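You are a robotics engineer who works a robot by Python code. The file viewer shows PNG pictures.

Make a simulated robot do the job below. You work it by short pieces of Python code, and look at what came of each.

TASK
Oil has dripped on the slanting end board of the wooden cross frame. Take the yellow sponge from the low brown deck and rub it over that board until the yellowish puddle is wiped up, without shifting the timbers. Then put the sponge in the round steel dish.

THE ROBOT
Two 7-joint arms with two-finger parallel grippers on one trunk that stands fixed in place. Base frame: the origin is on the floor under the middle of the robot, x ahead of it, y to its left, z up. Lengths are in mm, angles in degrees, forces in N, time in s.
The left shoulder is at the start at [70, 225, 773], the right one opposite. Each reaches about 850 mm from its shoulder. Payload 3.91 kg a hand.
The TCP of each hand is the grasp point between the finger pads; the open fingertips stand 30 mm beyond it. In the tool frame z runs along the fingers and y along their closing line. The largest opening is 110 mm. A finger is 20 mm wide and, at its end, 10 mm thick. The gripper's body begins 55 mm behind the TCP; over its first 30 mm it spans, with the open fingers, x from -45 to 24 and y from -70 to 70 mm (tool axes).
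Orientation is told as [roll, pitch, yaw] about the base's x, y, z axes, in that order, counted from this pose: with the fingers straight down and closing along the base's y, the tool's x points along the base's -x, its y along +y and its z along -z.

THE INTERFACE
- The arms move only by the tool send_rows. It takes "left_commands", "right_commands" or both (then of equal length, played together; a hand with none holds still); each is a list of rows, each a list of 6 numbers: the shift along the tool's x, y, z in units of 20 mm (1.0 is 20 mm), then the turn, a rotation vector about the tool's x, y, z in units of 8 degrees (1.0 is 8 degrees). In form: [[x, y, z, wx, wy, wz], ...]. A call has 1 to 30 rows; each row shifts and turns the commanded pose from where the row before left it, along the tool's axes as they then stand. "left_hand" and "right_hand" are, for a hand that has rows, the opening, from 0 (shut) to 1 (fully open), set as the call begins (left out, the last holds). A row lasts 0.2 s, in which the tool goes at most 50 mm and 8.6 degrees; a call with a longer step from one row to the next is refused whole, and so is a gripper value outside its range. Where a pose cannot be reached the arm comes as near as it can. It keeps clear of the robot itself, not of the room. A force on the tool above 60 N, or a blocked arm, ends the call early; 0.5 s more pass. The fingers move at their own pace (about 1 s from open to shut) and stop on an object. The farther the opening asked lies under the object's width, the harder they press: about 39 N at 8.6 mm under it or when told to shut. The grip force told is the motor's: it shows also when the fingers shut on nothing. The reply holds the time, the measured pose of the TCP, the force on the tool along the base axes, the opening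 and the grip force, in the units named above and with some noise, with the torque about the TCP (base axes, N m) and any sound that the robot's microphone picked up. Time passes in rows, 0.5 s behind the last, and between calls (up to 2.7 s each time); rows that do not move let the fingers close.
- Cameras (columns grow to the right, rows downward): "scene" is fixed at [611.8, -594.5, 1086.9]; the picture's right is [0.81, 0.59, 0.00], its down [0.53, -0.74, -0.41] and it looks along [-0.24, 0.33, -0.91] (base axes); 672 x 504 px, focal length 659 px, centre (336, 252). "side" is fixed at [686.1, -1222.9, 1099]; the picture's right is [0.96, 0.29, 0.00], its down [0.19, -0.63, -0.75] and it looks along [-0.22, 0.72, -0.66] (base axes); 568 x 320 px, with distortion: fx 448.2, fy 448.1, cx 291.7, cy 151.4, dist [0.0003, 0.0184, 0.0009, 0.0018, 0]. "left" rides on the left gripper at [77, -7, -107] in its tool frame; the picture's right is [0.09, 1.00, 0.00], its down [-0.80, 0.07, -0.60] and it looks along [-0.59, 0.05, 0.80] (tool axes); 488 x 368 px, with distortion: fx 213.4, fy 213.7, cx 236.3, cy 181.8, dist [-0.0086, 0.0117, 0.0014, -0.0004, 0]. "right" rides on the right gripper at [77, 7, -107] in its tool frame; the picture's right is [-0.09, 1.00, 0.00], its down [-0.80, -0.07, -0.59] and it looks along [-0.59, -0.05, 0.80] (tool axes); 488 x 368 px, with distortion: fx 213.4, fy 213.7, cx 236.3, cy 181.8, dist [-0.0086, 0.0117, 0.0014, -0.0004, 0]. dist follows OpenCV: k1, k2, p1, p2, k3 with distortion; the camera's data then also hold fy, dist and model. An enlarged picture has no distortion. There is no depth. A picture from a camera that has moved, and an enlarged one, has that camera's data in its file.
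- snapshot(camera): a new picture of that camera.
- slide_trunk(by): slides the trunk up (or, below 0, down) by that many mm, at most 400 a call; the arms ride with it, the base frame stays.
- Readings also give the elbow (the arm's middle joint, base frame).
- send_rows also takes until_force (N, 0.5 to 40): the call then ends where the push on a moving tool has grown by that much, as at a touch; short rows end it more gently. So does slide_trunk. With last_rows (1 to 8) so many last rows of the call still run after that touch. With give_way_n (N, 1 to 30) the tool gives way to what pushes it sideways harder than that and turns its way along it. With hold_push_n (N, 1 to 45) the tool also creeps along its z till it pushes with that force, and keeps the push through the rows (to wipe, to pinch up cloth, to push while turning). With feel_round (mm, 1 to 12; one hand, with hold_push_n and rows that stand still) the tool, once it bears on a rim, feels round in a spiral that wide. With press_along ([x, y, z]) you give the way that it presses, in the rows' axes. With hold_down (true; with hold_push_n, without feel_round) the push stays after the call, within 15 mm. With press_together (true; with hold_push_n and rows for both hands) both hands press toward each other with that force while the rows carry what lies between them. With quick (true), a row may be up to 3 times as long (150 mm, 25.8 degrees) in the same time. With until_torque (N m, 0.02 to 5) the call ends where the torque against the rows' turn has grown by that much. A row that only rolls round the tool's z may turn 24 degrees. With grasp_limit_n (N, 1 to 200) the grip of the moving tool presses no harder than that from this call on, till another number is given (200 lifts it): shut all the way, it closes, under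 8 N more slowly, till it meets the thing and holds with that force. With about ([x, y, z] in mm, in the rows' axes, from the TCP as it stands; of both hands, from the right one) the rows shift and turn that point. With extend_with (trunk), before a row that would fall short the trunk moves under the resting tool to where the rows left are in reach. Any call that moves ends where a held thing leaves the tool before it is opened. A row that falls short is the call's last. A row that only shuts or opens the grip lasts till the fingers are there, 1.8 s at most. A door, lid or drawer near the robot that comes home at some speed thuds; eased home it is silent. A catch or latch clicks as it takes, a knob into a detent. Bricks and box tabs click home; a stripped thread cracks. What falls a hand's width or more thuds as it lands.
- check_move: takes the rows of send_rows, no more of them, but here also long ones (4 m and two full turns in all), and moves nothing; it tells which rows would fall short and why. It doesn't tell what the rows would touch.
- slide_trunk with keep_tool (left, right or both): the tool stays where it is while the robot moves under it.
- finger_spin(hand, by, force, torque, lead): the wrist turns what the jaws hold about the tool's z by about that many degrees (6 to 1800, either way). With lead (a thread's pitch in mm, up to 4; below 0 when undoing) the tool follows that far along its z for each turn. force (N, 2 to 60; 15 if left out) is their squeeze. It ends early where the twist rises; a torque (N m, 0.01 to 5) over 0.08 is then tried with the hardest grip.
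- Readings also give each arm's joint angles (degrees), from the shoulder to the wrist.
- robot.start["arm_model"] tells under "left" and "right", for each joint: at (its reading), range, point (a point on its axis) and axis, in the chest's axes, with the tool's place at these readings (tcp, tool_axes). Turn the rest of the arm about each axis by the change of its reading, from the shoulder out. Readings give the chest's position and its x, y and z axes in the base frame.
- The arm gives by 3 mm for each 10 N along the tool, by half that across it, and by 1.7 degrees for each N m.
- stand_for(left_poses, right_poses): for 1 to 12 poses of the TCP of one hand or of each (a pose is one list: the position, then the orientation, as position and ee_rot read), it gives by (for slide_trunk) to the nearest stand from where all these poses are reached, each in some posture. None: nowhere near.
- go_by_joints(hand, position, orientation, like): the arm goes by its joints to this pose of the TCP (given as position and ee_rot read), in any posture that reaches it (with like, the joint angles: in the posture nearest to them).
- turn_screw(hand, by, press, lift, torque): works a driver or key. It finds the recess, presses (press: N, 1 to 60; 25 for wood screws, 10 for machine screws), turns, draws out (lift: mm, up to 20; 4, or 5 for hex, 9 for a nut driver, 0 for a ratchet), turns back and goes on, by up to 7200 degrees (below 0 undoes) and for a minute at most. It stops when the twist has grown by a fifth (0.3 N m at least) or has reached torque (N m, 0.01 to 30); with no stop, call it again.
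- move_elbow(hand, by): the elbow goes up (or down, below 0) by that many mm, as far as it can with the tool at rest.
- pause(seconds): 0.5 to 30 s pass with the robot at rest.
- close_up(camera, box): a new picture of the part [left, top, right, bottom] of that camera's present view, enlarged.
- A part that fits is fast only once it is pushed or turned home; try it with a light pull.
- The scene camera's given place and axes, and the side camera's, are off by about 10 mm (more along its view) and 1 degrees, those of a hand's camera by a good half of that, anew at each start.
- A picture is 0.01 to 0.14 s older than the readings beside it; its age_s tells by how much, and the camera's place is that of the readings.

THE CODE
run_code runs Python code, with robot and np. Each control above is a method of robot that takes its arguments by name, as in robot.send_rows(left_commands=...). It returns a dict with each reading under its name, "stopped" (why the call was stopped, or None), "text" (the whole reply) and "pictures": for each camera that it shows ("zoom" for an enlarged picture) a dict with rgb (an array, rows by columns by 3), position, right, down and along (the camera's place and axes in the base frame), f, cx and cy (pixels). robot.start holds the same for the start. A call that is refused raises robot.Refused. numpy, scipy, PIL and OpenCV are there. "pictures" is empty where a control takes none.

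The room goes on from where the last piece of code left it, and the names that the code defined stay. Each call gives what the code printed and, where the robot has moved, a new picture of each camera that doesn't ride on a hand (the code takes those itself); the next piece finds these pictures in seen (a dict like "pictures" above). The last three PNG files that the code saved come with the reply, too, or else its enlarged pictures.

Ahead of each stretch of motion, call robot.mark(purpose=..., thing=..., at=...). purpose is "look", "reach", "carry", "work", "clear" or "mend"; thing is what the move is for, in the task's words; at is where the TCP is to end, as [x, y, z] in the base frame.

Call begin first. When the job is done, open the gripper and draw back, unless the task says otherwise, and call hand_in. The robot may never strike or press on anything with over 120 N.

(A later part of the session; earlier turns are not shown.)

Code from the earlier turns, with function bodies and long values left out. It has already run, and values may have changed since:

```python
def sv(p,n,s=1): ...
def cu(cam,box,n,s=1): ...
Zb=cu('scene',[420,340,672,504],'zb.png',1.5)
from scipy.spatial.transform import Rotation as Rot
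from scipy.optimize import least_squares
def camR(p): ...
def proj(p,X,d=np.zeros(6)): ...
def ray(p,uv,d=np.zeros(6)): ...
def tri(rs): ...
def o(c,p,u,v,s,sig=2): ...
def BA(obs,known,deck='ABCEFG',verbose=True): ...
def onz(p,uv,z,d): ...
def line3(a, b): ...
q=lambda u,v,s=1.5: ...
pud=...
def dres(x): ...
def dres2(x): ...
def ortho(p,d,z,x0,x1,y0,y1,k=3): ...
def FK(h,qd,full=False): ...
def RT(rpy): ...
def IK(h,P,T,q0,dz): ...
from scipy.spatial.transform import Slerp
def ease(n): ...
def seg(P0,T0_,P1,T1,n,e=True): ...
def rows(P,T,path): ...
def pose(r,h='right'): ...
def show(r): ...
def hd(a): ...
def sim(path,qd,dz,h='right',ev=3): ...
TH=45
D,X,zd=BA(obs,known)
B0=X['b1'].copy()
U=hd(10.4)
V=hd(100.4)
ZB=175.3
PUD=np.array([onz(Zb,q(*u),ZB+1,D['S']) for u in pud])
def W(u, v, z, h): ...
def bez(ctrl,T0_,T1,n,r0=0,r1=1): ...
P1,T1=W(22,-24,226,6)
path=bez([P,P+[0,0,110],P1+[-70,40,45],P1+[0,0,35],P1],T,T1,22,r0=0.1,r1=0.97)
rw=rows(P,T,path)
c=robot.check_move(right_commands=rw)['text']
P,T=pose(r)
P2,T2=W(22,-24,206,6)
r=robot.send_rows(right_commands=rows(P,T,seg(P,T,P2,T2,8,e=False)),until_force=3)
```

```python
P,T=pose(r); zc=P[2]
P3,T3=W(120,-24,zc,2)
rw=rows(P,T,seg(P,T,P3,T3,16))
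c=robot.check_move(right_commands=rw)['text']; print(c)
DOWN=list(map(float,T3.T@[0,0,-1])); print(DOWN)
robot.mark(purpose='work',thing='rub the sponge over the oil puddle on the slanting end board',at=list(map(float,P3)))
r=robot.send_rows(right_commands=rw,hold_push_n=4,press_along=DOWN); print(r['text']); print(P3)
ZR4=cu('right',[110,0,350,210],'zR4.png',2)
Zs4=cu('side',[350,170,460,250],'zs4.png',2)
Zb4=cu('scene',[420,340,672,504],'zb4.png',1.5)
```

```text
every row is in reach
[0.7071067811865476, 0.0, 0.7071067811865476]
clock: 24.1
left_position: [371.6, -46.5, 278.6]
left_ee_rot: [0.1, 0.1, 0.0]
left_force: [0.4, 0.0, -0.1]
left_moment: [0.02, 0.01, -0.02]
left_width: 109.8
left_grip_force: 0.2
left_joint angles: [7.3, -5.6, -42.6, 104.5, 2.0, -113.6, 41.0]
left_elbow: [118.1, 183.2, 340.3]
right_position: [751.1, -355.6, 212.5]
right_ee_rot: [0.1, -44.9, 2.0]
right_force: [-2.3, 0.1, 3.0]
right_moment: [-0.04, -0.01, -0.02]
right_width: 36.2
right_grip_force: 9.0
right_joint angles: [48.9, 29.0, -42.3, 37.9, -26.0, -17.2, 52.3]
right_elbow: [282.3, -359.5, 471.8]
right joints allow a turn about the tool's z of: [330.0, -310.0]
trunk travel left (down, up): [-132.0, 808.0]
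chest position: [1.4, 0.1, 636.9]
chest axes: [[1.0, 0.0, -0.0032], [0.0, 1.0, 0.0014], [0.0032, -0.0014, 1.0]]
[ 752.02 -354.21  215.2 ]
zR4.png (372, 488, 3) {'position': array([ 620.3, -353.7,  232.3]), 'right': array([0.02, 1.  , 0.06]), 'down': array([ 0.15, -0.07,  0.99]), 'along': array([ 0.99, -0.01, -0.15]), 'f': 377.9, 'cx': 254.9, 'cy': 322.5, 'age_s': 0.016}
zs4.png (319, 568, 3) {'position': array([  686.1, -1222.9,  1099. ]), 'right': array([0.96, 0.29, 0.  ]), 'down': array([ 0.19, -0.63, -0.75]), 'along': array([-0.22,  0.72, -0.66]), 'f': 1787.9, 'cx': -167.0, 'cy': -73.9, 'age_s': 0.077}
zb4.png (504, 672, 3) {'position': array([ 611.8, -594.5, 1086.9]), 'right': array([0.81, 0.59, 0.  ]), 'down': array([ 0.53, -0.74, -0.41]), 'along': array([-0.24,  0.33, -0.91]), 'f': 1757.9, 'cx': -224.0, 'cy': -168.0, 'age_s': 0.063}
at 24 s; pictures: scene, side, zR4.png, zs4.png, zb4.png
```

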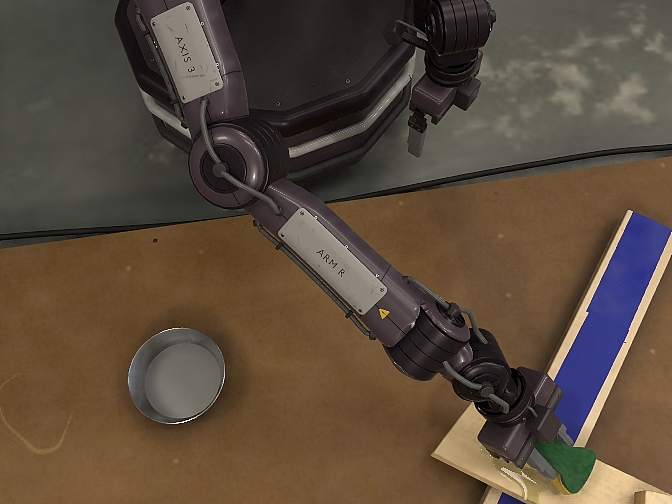

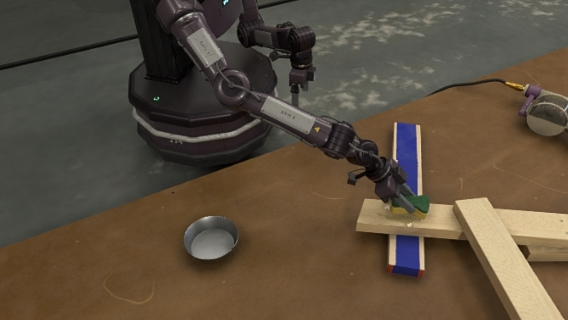

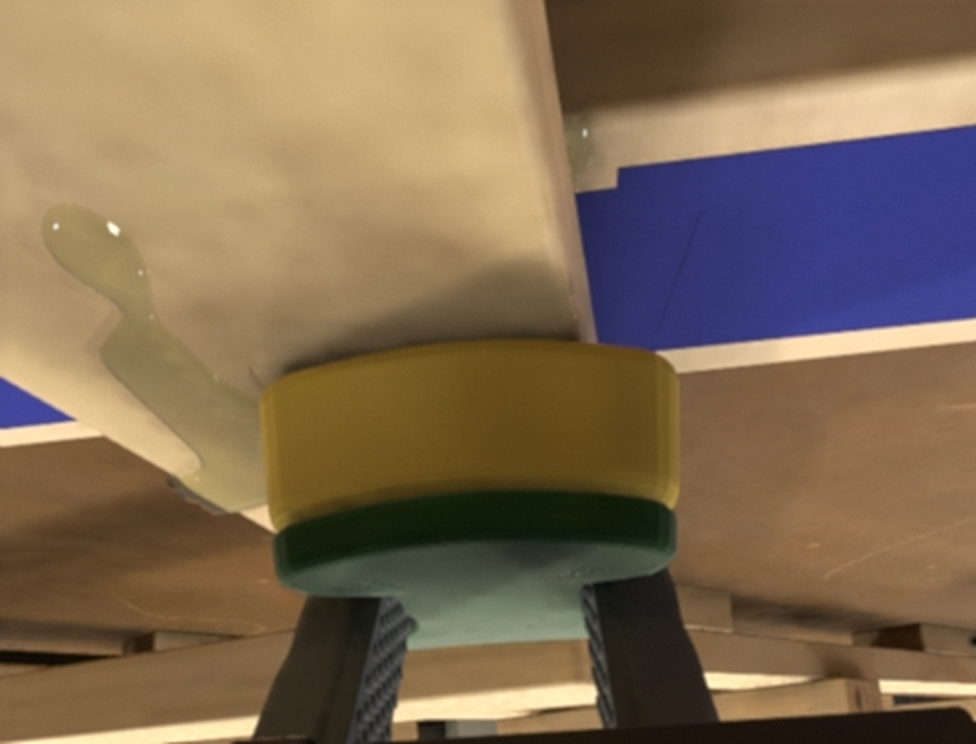

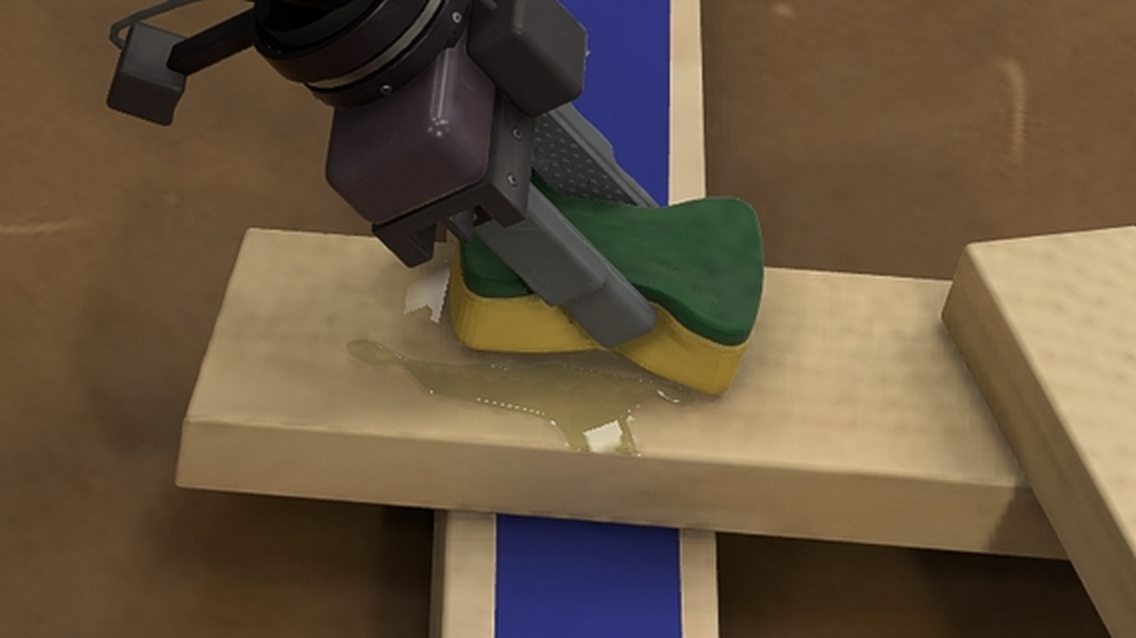

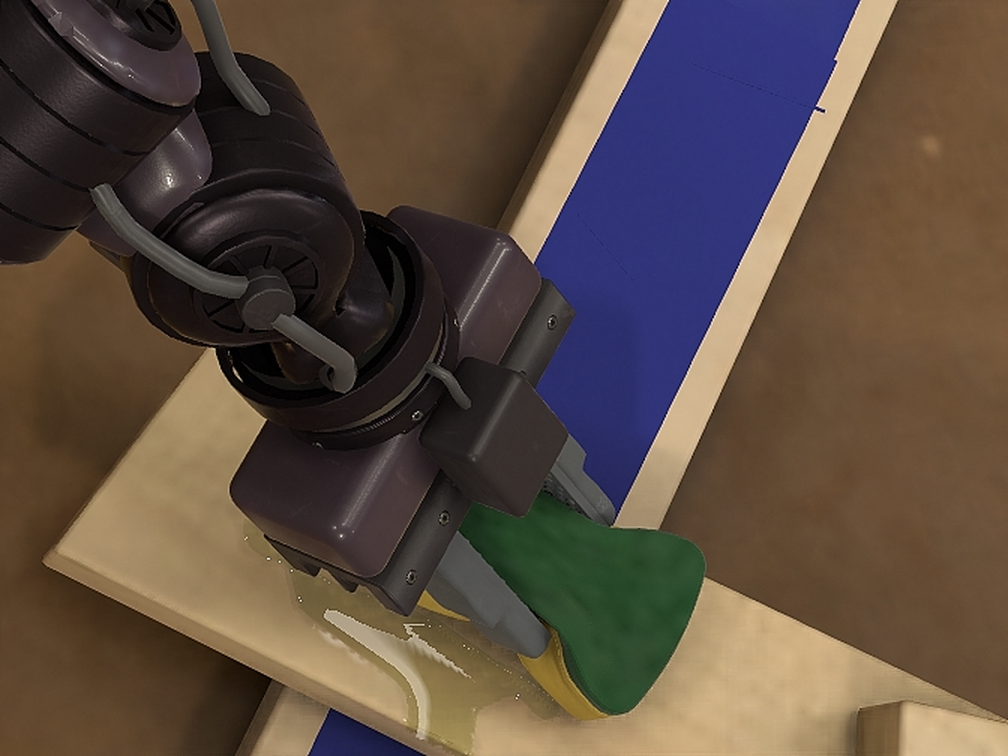

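```python
from scipy.interpolate import PchipInterpolator
def wipe(keys,push=4):
    global r
    P,T=pose(r); h0=r['right_ee_rot'][2]; c0=P+11*hd(h0)-B0
    K=np.array([[0,c0@U,c0@V,h0]]+keys,float)
    K=np.vstack([np.r_[-1,K[0,1:]],K,np.r_[K[-1,0]+1,K[-1,1:]]])
    f=PchipInterpolator(K[:,0],K[:,1:])
    path=[W(f(i)[0],f(i)[1],P[2],f(i)[2]) for i in range(1,int(keys[-1][0])+1)]
    rw=rows(P,T,path)
    c=robot.check_move(right_commands=rw)['text']; print(c)
    if 'every row' not in c: return
    robot.mark(purpose='work',thing='rub the sponge over the oil puddle on the slanting end board',at=list(map(float,path[-1][0])))
    r=robot.send_rows(right_commands=rw,hold_push_n=push,press_along=DOWN); show(r); print(path[-1][0])
Zdrop=cu('right',[225,10,305,70],'zdrop.png',2)
print('drop at',onz(ZR4,(290,75),138,D['R']))
wipe([[7,28,-26,8],[11,8,-60,11],[14,24,-69,12],[26,100,-69,8],[30,116,-67,-1]])
ZR5=cu('right',[110,0,350,210],'zR5.png',2)
Zs5=cu('side',[350,170,460,250],'zs5.png',2)
Zb5=cu('scene',[420,340,672,504],'zb5.png',1.5)
```

```text
zdrop.png (372, 488, 3) {'position': array([ 620.3, -353.7,  232.3]), 'right': array([0.02, 1.  , 0.06]), 'down': array([ 0.15, -0.07,  0.99]), 'along': array([ 0.99, -0.01, -0.15]), 'f': 1296.2, 'cx': 68.8, 'cy': 1049.4, 'age_s': 0.016}
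drop at [ 721.64 -336.19  138.  ]
every row is in reach
{'stopped': None, 'clock': 30.6, 'right_position': [756.3, -396.3, 213.0], 'right_ee_rot': [-0.2, -45.1, -0.6], 'right_force': [-2.1, -0.6, 3.8], 'right_moment': [-0.04, 0.0, -0.04], 'right_width': 36.2, 'right_grip_force': 9.1, 'right_joint angles': [52.9, 27.4, -41.1, 27.5, -25.8, -13.6, 48.9], 'right_elbow': [297.2, -351.2, 484.7], "right joints allow a turn about the tool's z of": [320.0, -310.0], 'chest position': [1.4, 0.1, 636.9]}
[ 755.84 -396.65  212.5 ]
zR5.png (372, 488, 3) {'position': array([ 626.9, -385.7,  232.4]), 'right': array([0.07, 1.  , 0.06]), 'down': array([ 0.14, -0.07,  0.99]), 'along': array([ 0.99, -0.07, -0.15]), 'f': 377.9, 'cx': 254.9, 'cy': 322.5, 'age_s': 0.018}
zs5.png (319, 568, 3) {'position': array([  686.1, -1222.9,  1099. ]), 'right': array([0.96, 0.29, 0.  ]), 'down': array([ 0.19, -0.63, -0.75]), 'along': array([-0.22,  0.72, -0.66]), 'f': 1787.9, 'cx': -167.0, 'cy': -73.9, 'age_s': 0.078}
zb5.png (504, 672, 3) {'position': array([ 611.8, -594.5, 1086.9]), 'right': array([0.81, 0.59, 0.  ]), 'down': array([ 0.53, -0.74, -0.41]), 'along': array([-0.24,  0.33, -0.91]), 'f': 1757.9, 'cx': -224.0, 'cy': -168.0, 'age_s': 0.065}
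at 31 s; pictures: scene, side, zR5.png, zs5.png, zb5.png
```

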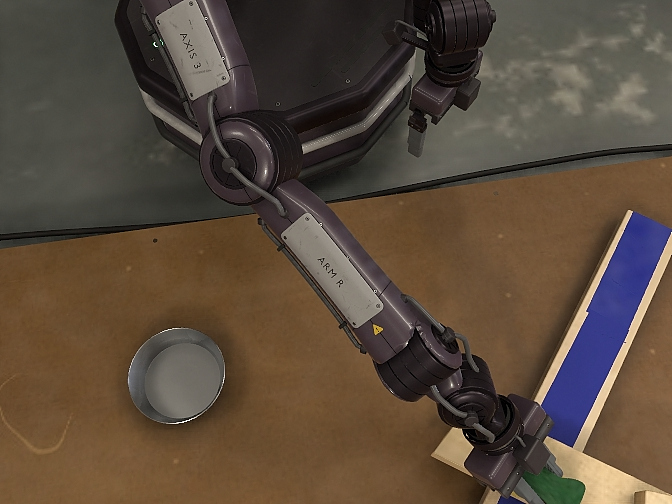

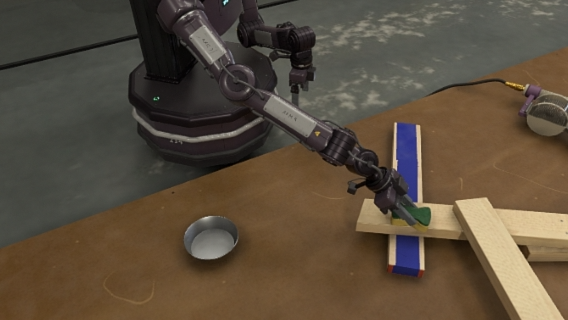

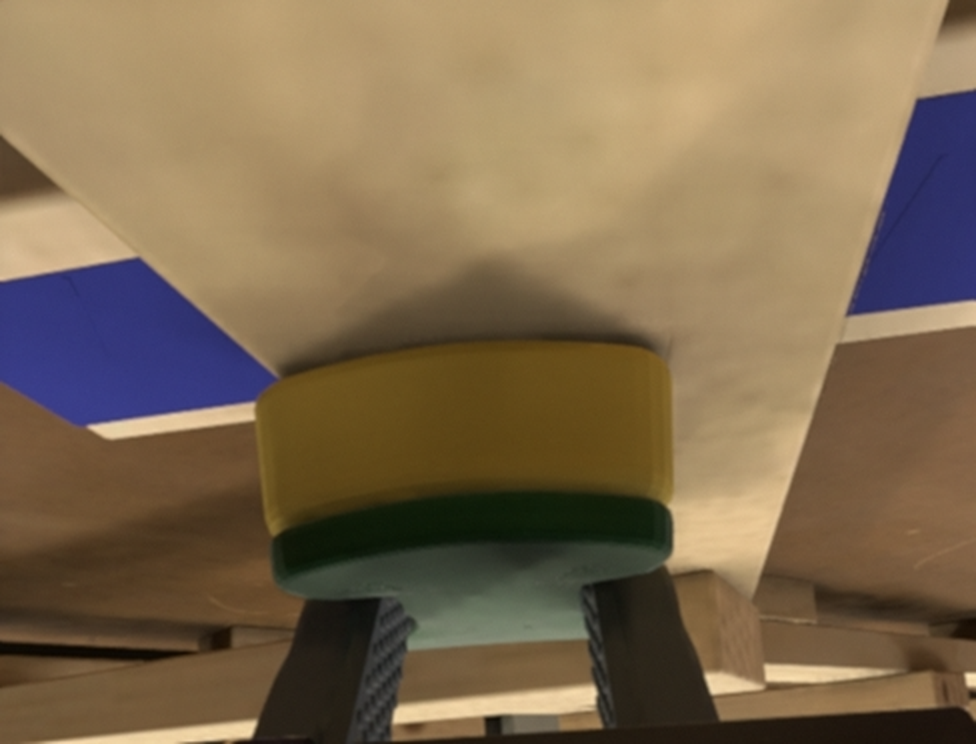

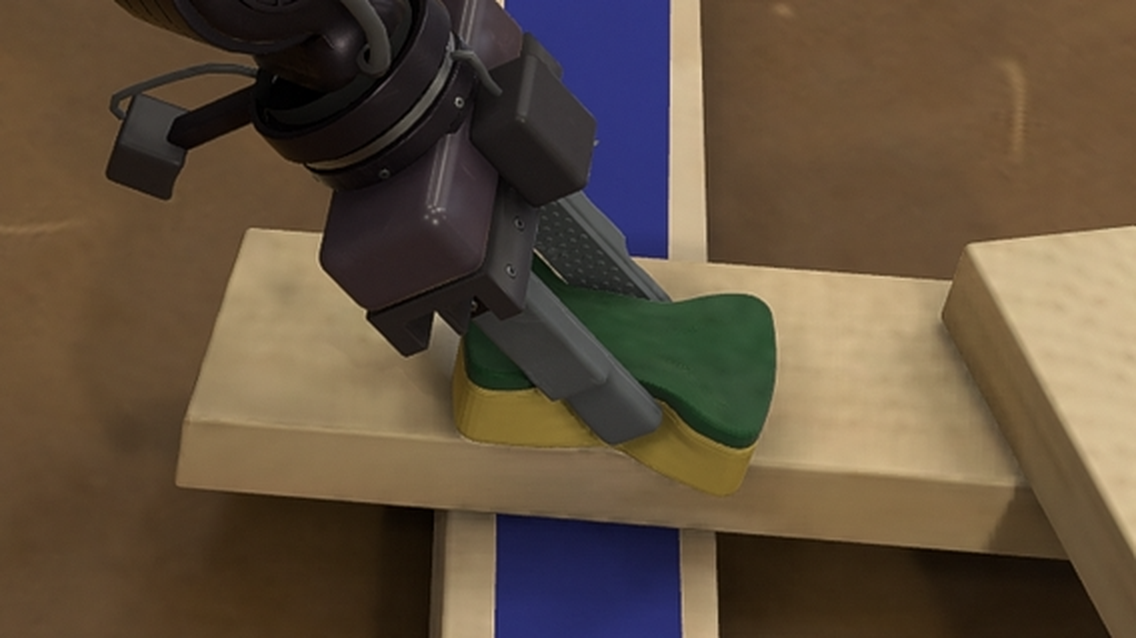

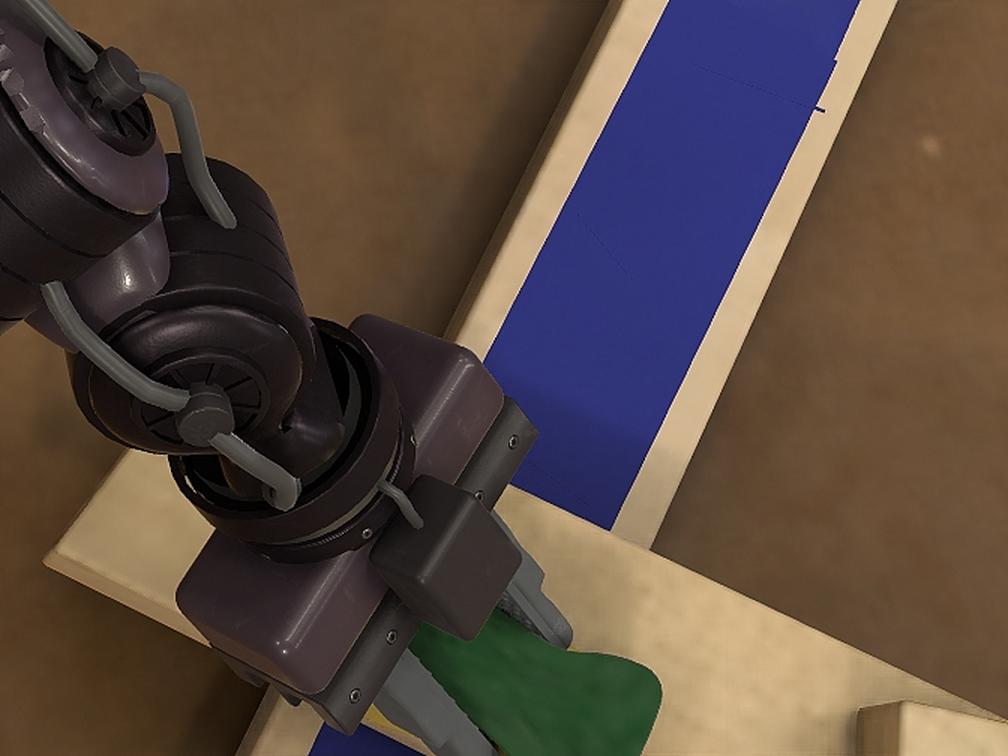

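```python
Ze=cu('right',[290,20,380,120],'ze.png',2)
for uv in ((441,106),(425,156)):
    p=onz(ZR5,uv,176,D['R']); print(p,(p-B0)@U,(p-B0)@V)
wipe([[4,100,-68,5],[13,22,-64,9],[16,14,-48,10]])
Zs6=cu('side',[365,185,445,240],'zs6.png',2)
Zb6=cu('scene',[460,395,600,504],'zb6.png',1.5)
```

```text
ze.png (372, 488, 3) {'position': array([ 626.9, -385.7,  232.4]), 'right': array([0.07, 1.  , 0.06]), 'down': array([ 0.14, -0.07,  0.99]), 'along': array([ 0.99, -0.07, -0.15]), 'f': 791.7, 'cx': -123.3, 'cy': 601.9, 'age_s': 0.018}
[ 699.96 -342.06  176.  ] 60.10773686409453 -1.0417219003864147
[ 720.83 -338.01  176.  ] 81.36930432631004 -0.8210699068826347
every row is in reach
{'stopped': None, 'clock': 34.1, 'right_position': [653.4, -399.5, 212.1], 'right_ee_rot': [0.3, -45.4, 9.3], 'right_force': [1.1, -2.0, 3.4], 'right_moment': [-0.11, -0.1, 0.0], 'right_width': 36.2, 'right_grip_force': 8.3, 'right_joint angles': [29.2, 47.8, -34.2, 65.8, -30.8, -13.3, 56.0], 'right_elbow': [188.7, -438.9, 459.0], "right joints allow a turn about the tool's z of": [350.0, -290.0], 'chest position': [1.1, -0.2, 636.9]}
[ 652.26 -398.48  213.  ]
zs6.png (319, 568, 3) {'position': array([  686.1, -1222.9,  1099. ]), 'right': array([0.96, 0.29, 0.  ]), 'down': array([ 0.19, -0.63, -0.75]), 'along': array([-0.22,  0.72, -0.66]), 'f': 2601.9, 'cx': -372.5, 'cy': -194.6, 'age_s': 0.055}
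zb6.png (504, 672, 3) {'position': array([ 611.8, -594.5, 1086.9]), 'right': array([0.81, 0.59, 0.  ]), 'down': array([ 0.53, -0.74, -0.41]), 'along': array([-0.24,  0.33, -0.91]), 'f': 3048.2, 'cx': -561.0, 'cy': -661.2, 'age_s': 0.041}
at 34 s; pictures: scene, side, ze.png, zs6.png, zb6.png
```

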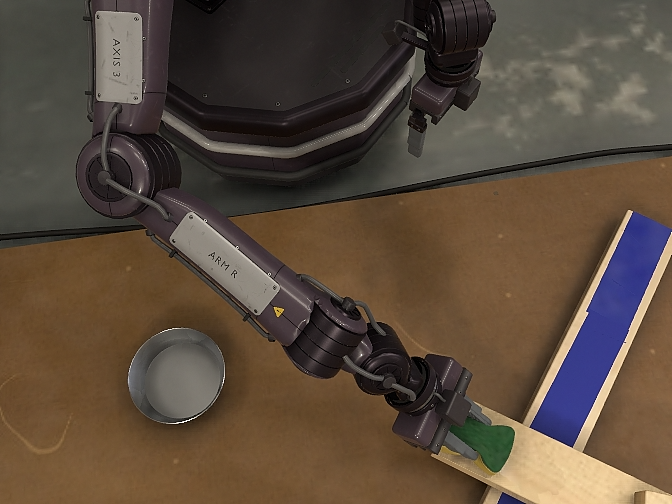

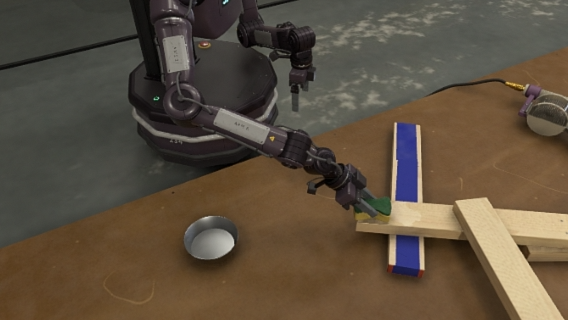

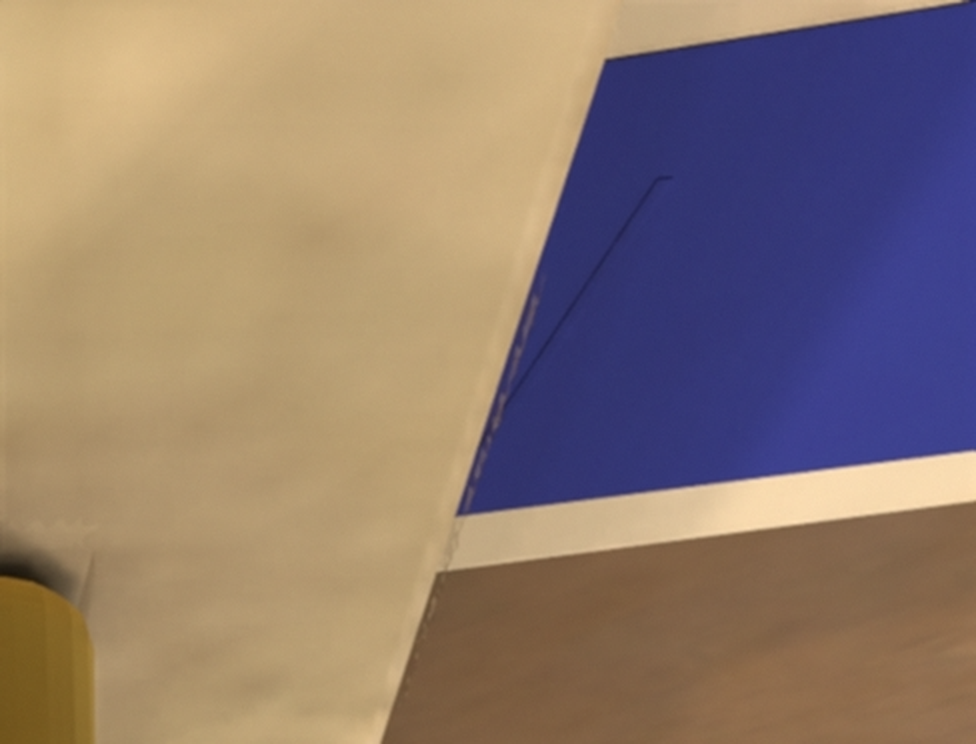

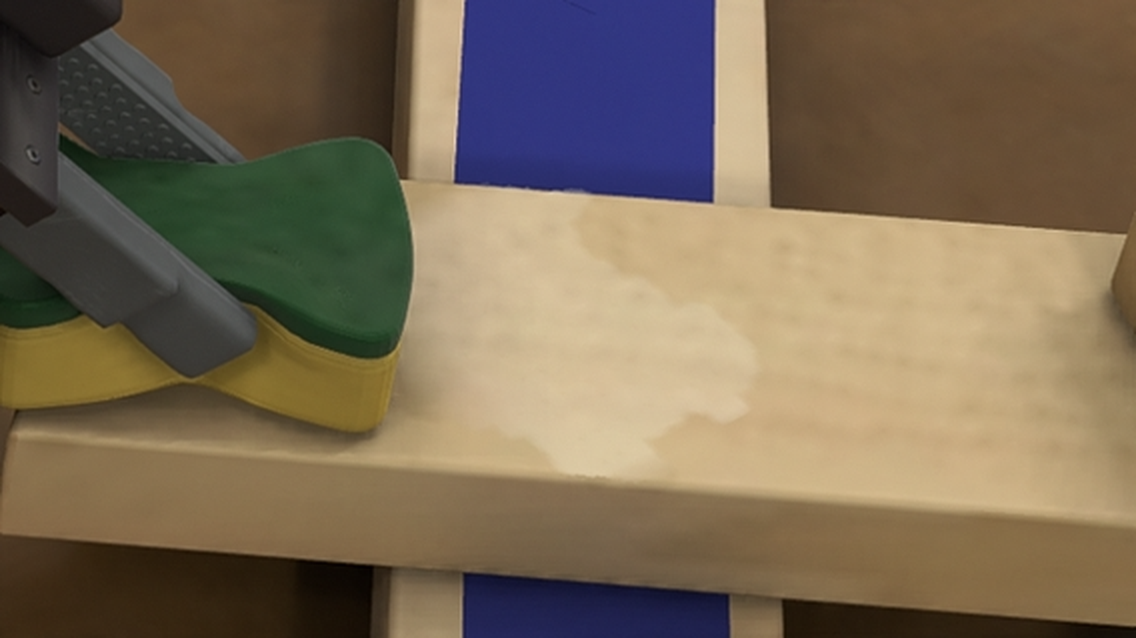

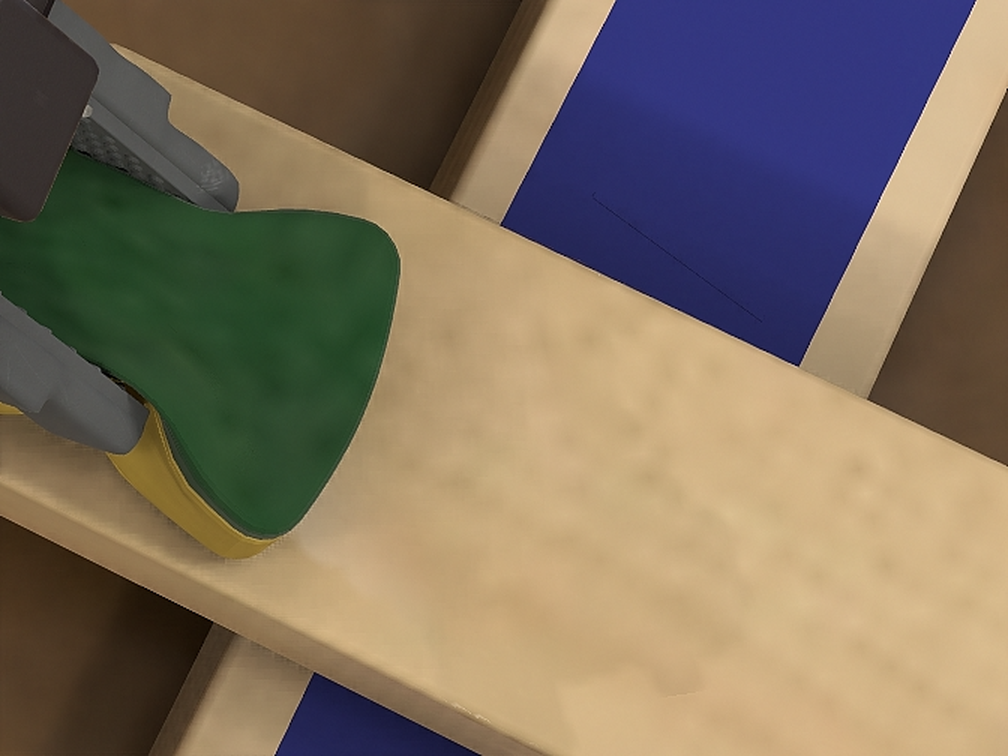

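View /workdir/runs/start0/zdrop.png

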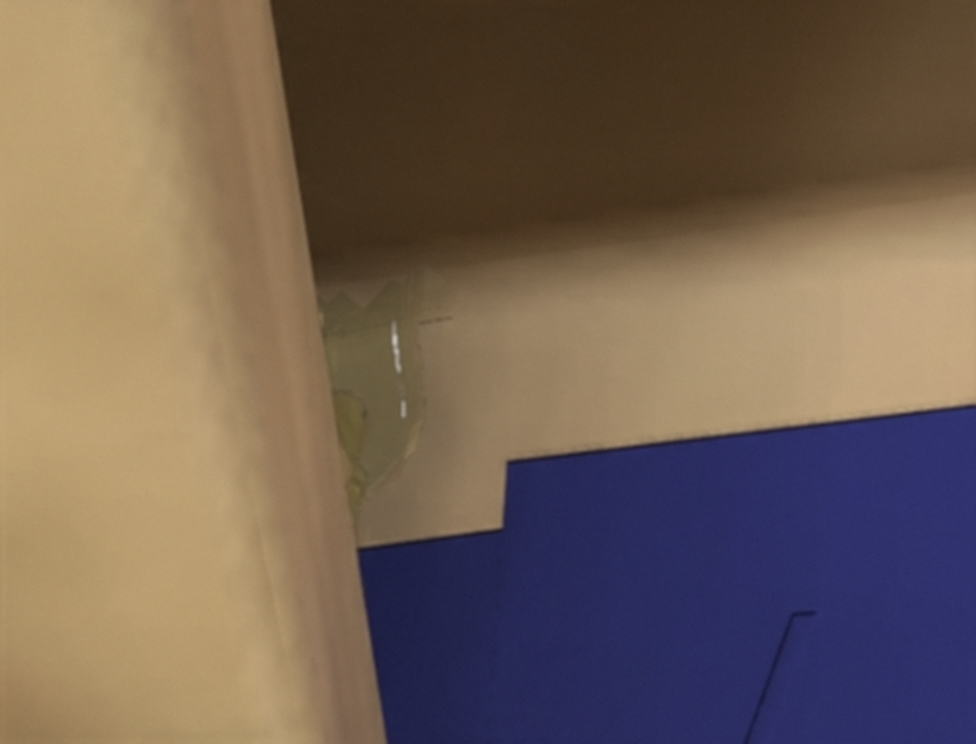

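```python
wipe([[3,22,-22,10],[5,42,-17,10],[12,118,-19,5],[15,124,-44,-3],[18,115,-70,-2],[21,92,-73,7],[28,22,-68,10],[30,14,-58,10]],push=5)
Zs7=cu('side',[365,185,445,240],'zs7.png',2)
Zb7=cu('scene',[460,395,600,504],'zb7.png',1.5)
ZR7=cu('right',[110,0,350,210],'zR7.png',2)
```

```text
every row is in reach
{'stopped': None, 'clock': 40.5, 'right_position': [653.8, -407.5, 212.5], 'right_ee_rot': [-0.3, -45.2, 10.1], 'right_force': [2.5, -1.6, 4.4], 'right_moment': [-0.08, -0.07, 0.03], 'right_width': 36.2, 'right_grip_force': 8.9, 'right_joint angles': [28.6, 46.8, -31.1, 64.0, -32.3, -13.1, 52.7], 'right_elbow': [187.9, -437.6, 457.5], "right joints allow a turn about the tool's z of": [350.0, -280.0], 'chest position': [1.1, -0.1, 636.9]}
[ 654.06 -408.32  212.1 ]
zs7.png (319, 568, 3) {'position': array([  686.1, -1222.9,  1099. ]), 'right': array([0.96, 0.29, 0.  ]), 'down': array([ 0.19, -0.63, -0.75]), 'along': array([-0.22,  0.72, -0.66]), 'f': 2601.9, 'cx': -372.5, 'cy': -194.6, 'age_s': 0.073}
zb7.png (504, 672, 3) {'position': array([ 611.8, -594.5, 1086.9]), 'right': array([0.81, 0.59, 0.  ]), 'down': array([ 0.53, -0.74, -0.41]), 'along': array([-0.24,  0.33, -0.91]), 'f': 3048.2, 'cx': -561.0, 'cy': -661.2, 'age_s': 0.06}
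zR7.png (372, 488, 3) {'position': array([ 523.7, -422.8,  232. ]), 'right': array([-0.11,  0.99,  0.06]), 'down': array([ 0.15, -0.04,  0.99]), 'along': array([ 0.98,  0.12, -0.15]), 'f': 377.9, 'cx': 254.9, 'cy': 322.5, 'age_s': 0.046}
at 40 s; pictures: scene, side, zs7.png, zb7.png, zR7.png
```

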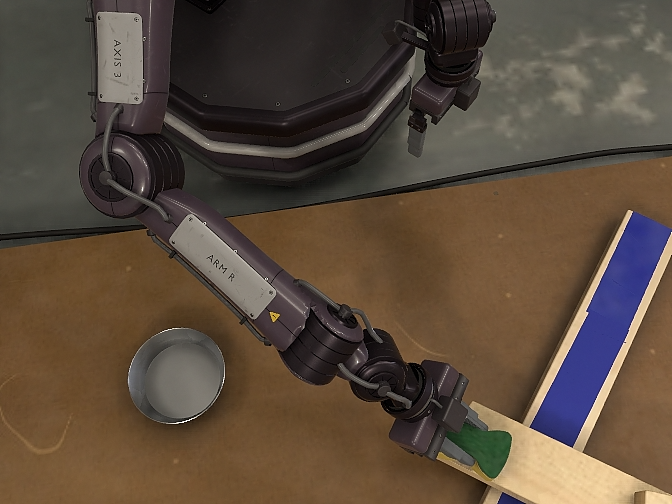

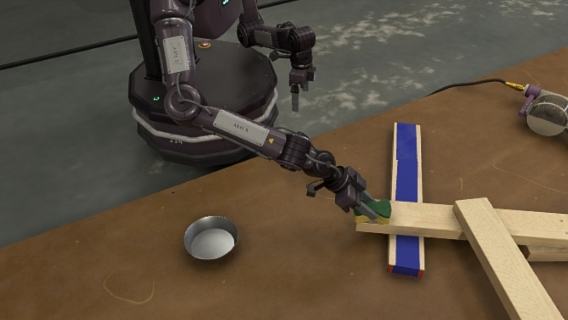

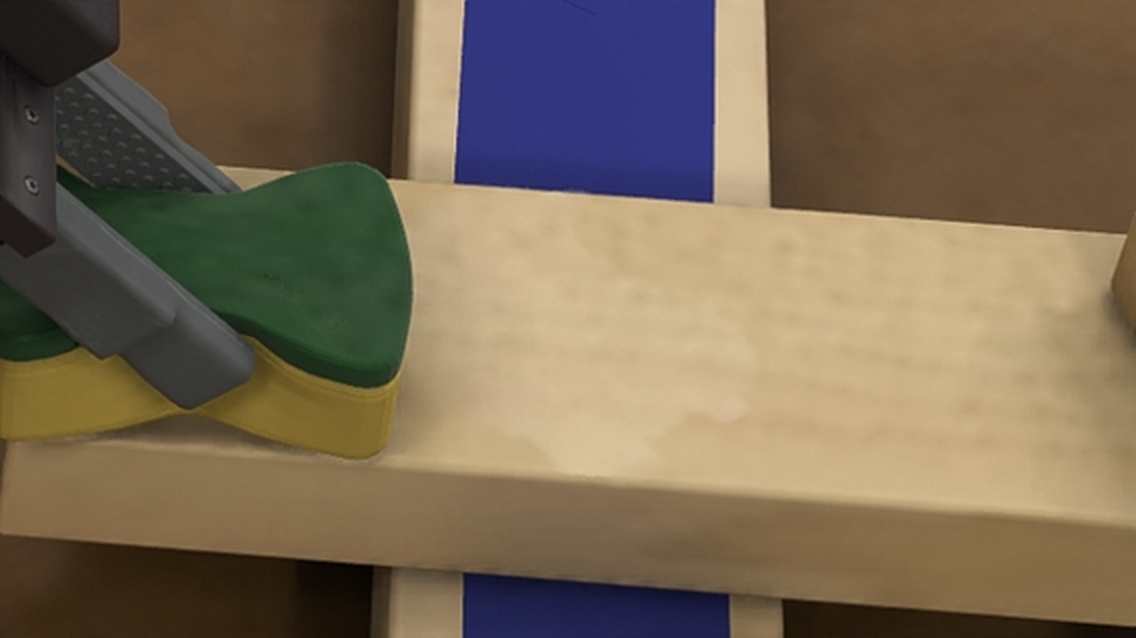

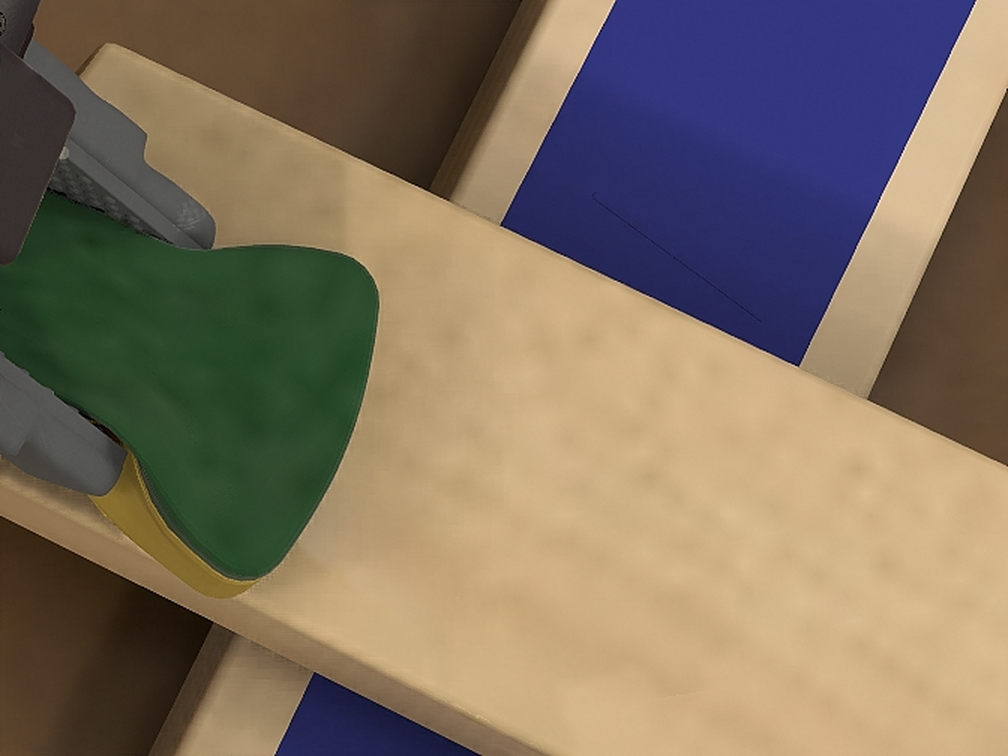

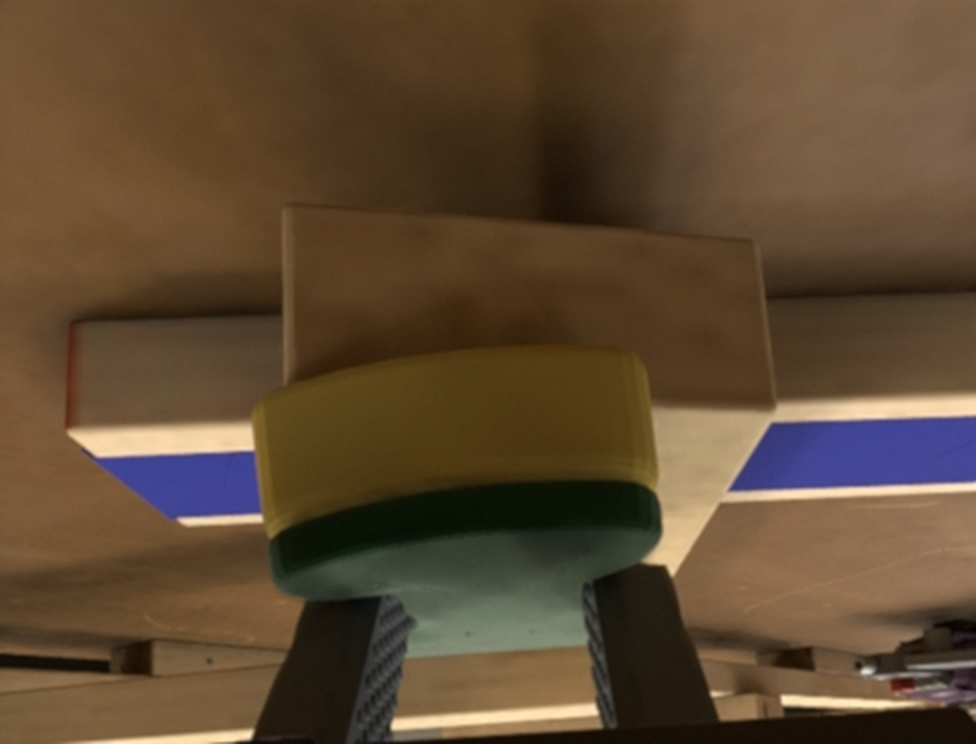

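```python
wipe([[3,30,-70,10],[10,100,-73,5],[14,124,-68,-5],[17,126,-48,-3],[20,106,-26,5],[28,24,-26,10],[30,16,-32,10]],push=5)
Zs8=cu('side',[365,185,445,240],'zs8.png',2)
Zb8=cu('scene',[460,395,600,504],'zb8.png',1.5)
ZR8=cu('right',[110,0,350,210],'zR8.png',2)
```

```text
every row is in reach
{'stopped': None, 'clock': 46.8, 'right_position': [652.9, -379.4, 211.5], 'right_ee_rot': [0.2, -45.1, 10.5], 'right_force': [1.4, 2.4, 4.2], 'right_moment': [0.06, -0.09, 0.01], 'right_width': 36.2, 'right_grip_force': 8.8, 'right_joint angles': [26.9, 45.3, -29.9, 67.5, -32.3, -16.3, 53.0], 'right_elbow': [185.1, -432.7, 451.3], "right joints allow a turn about the tool's z of": [240.0, -290.0], 'chest position': [1.1, 0.0, 636.9]}
[ 651.33 -382.38  212.5 ]
zs8.png (319, 568, 3) {'position': array([  686.1, -1222.9,  1099. ]), 'right': array([0.96, 0.29, 0.  ]), 'down': array([ 0.19, -0.63, -0.75]), 'along': array([-0.22,  0.72, -0.66]), 'f': 2601.9, 'cx': -372.5, 'cy': -194.6, 'age_s': 0.058}
zb8.png (504, 672, 3) {'position': array([ 611.8, -594.5, 1086.9]), 'right': array([0.81, 0.59, 0.  ]), 'down': array([ 0.53, -0.74, -0.41]), 'along': array([-0.24,  0.33, -0.91]), 'f': 3048.2, 'cx': -561.0, 'cy': -661.2, 'age_s': 0.044}
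zR8.png (372, 488, 3) {'position': array([ 523.8, -396.5,  231.4]), 'right': array([-0.12,  0.99,  0.06]), 'down': array([ 0.16, -0.04,  0.99]), 'along': array([ 0.98,  0.13, -0.15]), 'f': 377.9, 'cx': 254.9, 'cy': 322.5, 'age_s': 0.03}
at 47 s; pictures: scene, side, zs8.png, zb8.png, zR8.png
```

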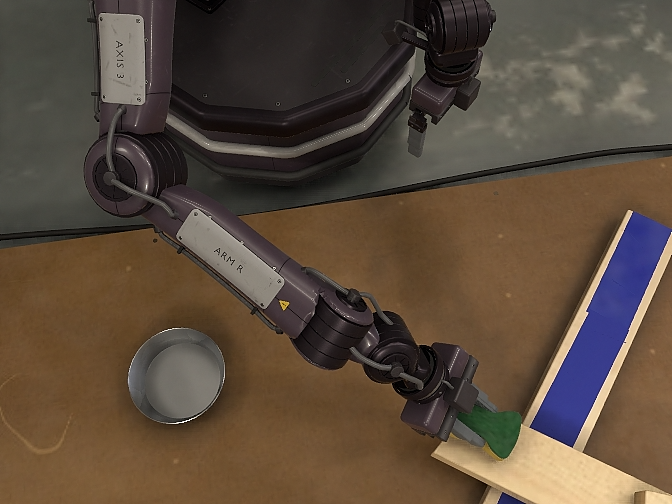

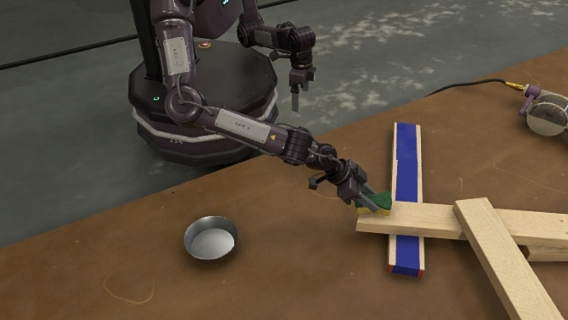

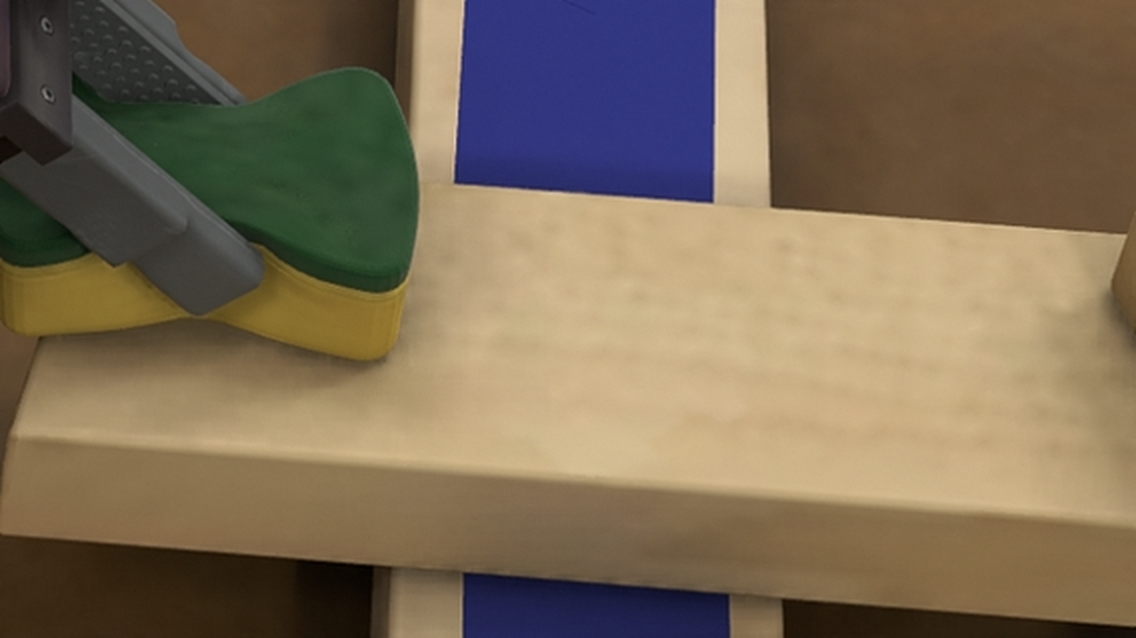

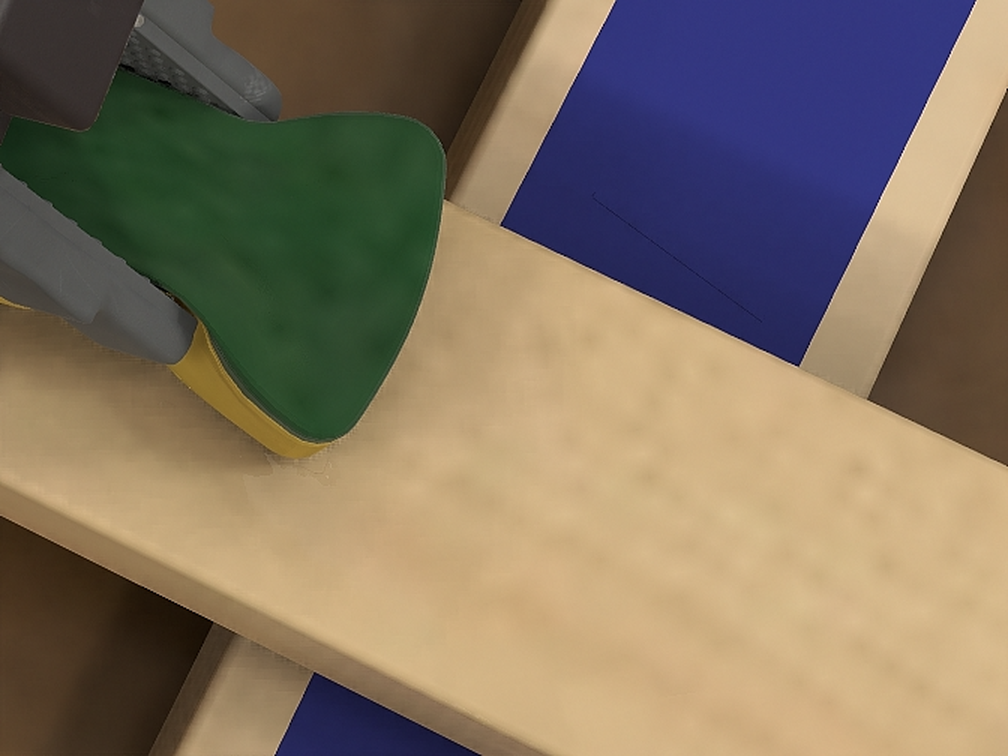

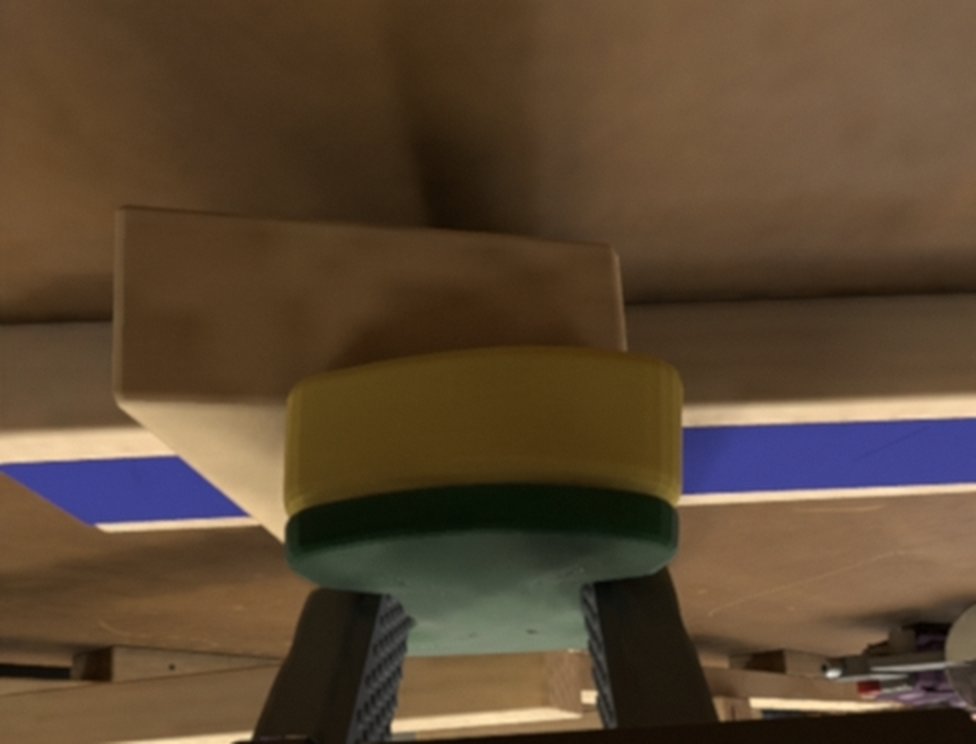

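```python
DISH=least_squares(dres,[300,-560,140,70]).x; DF=least_squares(dres2,[300,-560,100,60]).x; print(DISH,DF)
P,T=pose(r)
HD=-30; TD=RT([0,-TH,HD]); PD=np.r_[DISH[:2],198]-11*hd(HD)
path=bez([P,P+[0,0,55],(P+PD)/2+[0,0,45],PD+[0,0,45],PD],T,TD,20,r0=0.15,r1=0.95)
rw=rows(P,T,path); print(np.linalg.norm(np.array(rw)[:,:3],axis=1).max())
sim(path+seg(PD,TD,PD-[0,0,58],TD,4),np.array(r['right_joint angles']),-135)
c=robot.check_move(right_commands=rows(P,T,path+seg(PD,TD,PD-[0,0,58],TD,4)))['text']; print(c)
if 'every row' in c:
    robot.mark(purpose='carry',thing='yellow sponge to the round steel dish',at=list(map(float,PD-[0,0,57])))
    r=robot.send_rows(right_commands=rw); show(r); print(PD)
    ZR9=cu('right',[90,0,370,215],'zR9.png',2)
    Zd9=cu('scene',[80,310,290,480],'zd9.png',1.5)
    Zsd9=cu('side',[140,180,290,280],'zsd9.png',2)
```

```text
[ 270.16 -567.07  138.21   71.45] [ 270.18 -567.12  101.37   57.77]
2.411294138444103
[ 649. -381.  223.] [ 26.  47. -29.  70. -33. -17.  54.] 0.0 [ 181. -436.  454.]
[ 606. -401.  242.] [ 16.  55. -24.  82. -32. -19.  63.] 0.0 [ 137. -465.  470.]
[ 500. -450.  248.] [-21.  75.  -8. 102. -16. -19.  81.] 0.0 [  60. -514.  556.]
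[ 372. -510.  239.] [-25. 108. -47. 111.  27. -22. 107.] 0.0 [ 116. -515.  703.]
[ 286. -550.  221.] [-28. 107. -60. 111.  42. -26. 110.] 0.0 [ 114. -517.  697.]
[ 262. -561.  203.] [-29. 103. -62. 109.  43. -30. 112.] 0.0 [ 104. -521.  678.]
[ 261. -562.  189.] [-29. 100. -61. 106.  42. -30. 111.] 0.0 [  96. -524.  664.]
[ 261. -562.  140.] [-27.  89. -58.  97.  39. -27. 106.] 0.0 [  69. -525.  612.]

every row is in reach
{'stopped': None, 'clock': 51.1, 'right_position': [257.3, -563.5, 199.3], 'right_ee_rot': [-0.5, -44.4, -29.9], 'right_force': [0.4, 0.0, -0.3], 'right_moment': [0.01, -0.03, 0.01], 'right_width': 35.7, 'right_grip_force': 7.3, 'right_joint angles': [-28.6, 103.2, -62.3, 108.7, 42.2, -30.2, 112.1], 'right_elbow': [102.5, -519.4, 676.9], "right joints allow a turn about the tool's z of": [60.0, -290.0], 'chest position': [1.3, -1.5, 636.7]}
[ 260.63 -561.57  198.  ]
zR9.png (372, 488, 3) {'position': array([ 147.3, -491.6,  221.6]), 'right': array([0.55, 0.83, 0.06]), 'down': array([ 0.1 , -0.13,  0.99]), 'along': array([ 0.83, -0.54, -0.16]), 'f': 369.2, 'cx': 254.6, 'cy': 315.0, 'age_s': 0.049}
zd9.png (504, 672, 3) {'position': array([ 611.8, -594.5, 1086.9]), 'right': array([0.81, 0.59, 0.  ]), 'down': array([ 0.53, -0.74, -0.41]), 'along': array([-0.24,  0.33, -0.91]), 'f': 1954.4, 'cx': 783.7, 'cy': -172.0, 'age_s': 0.063}
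zsd9.png (319, 568, 3) {'position': array([  686.1, -1222.9,  1099. ]), 'right': array([0.96, 0.29, 0.  ]), 'down': array([ 0.19, -0.63, -0.75]), 'along': array([-0.22,  0.72, -0.66]), 'f': 1430.1, 'cx': 529.0, 'cy': -91.3, 'age_s': 0.076}
at 51 s; pictures: scene, side, zR9.png, zd9.png, zsd9.png
```

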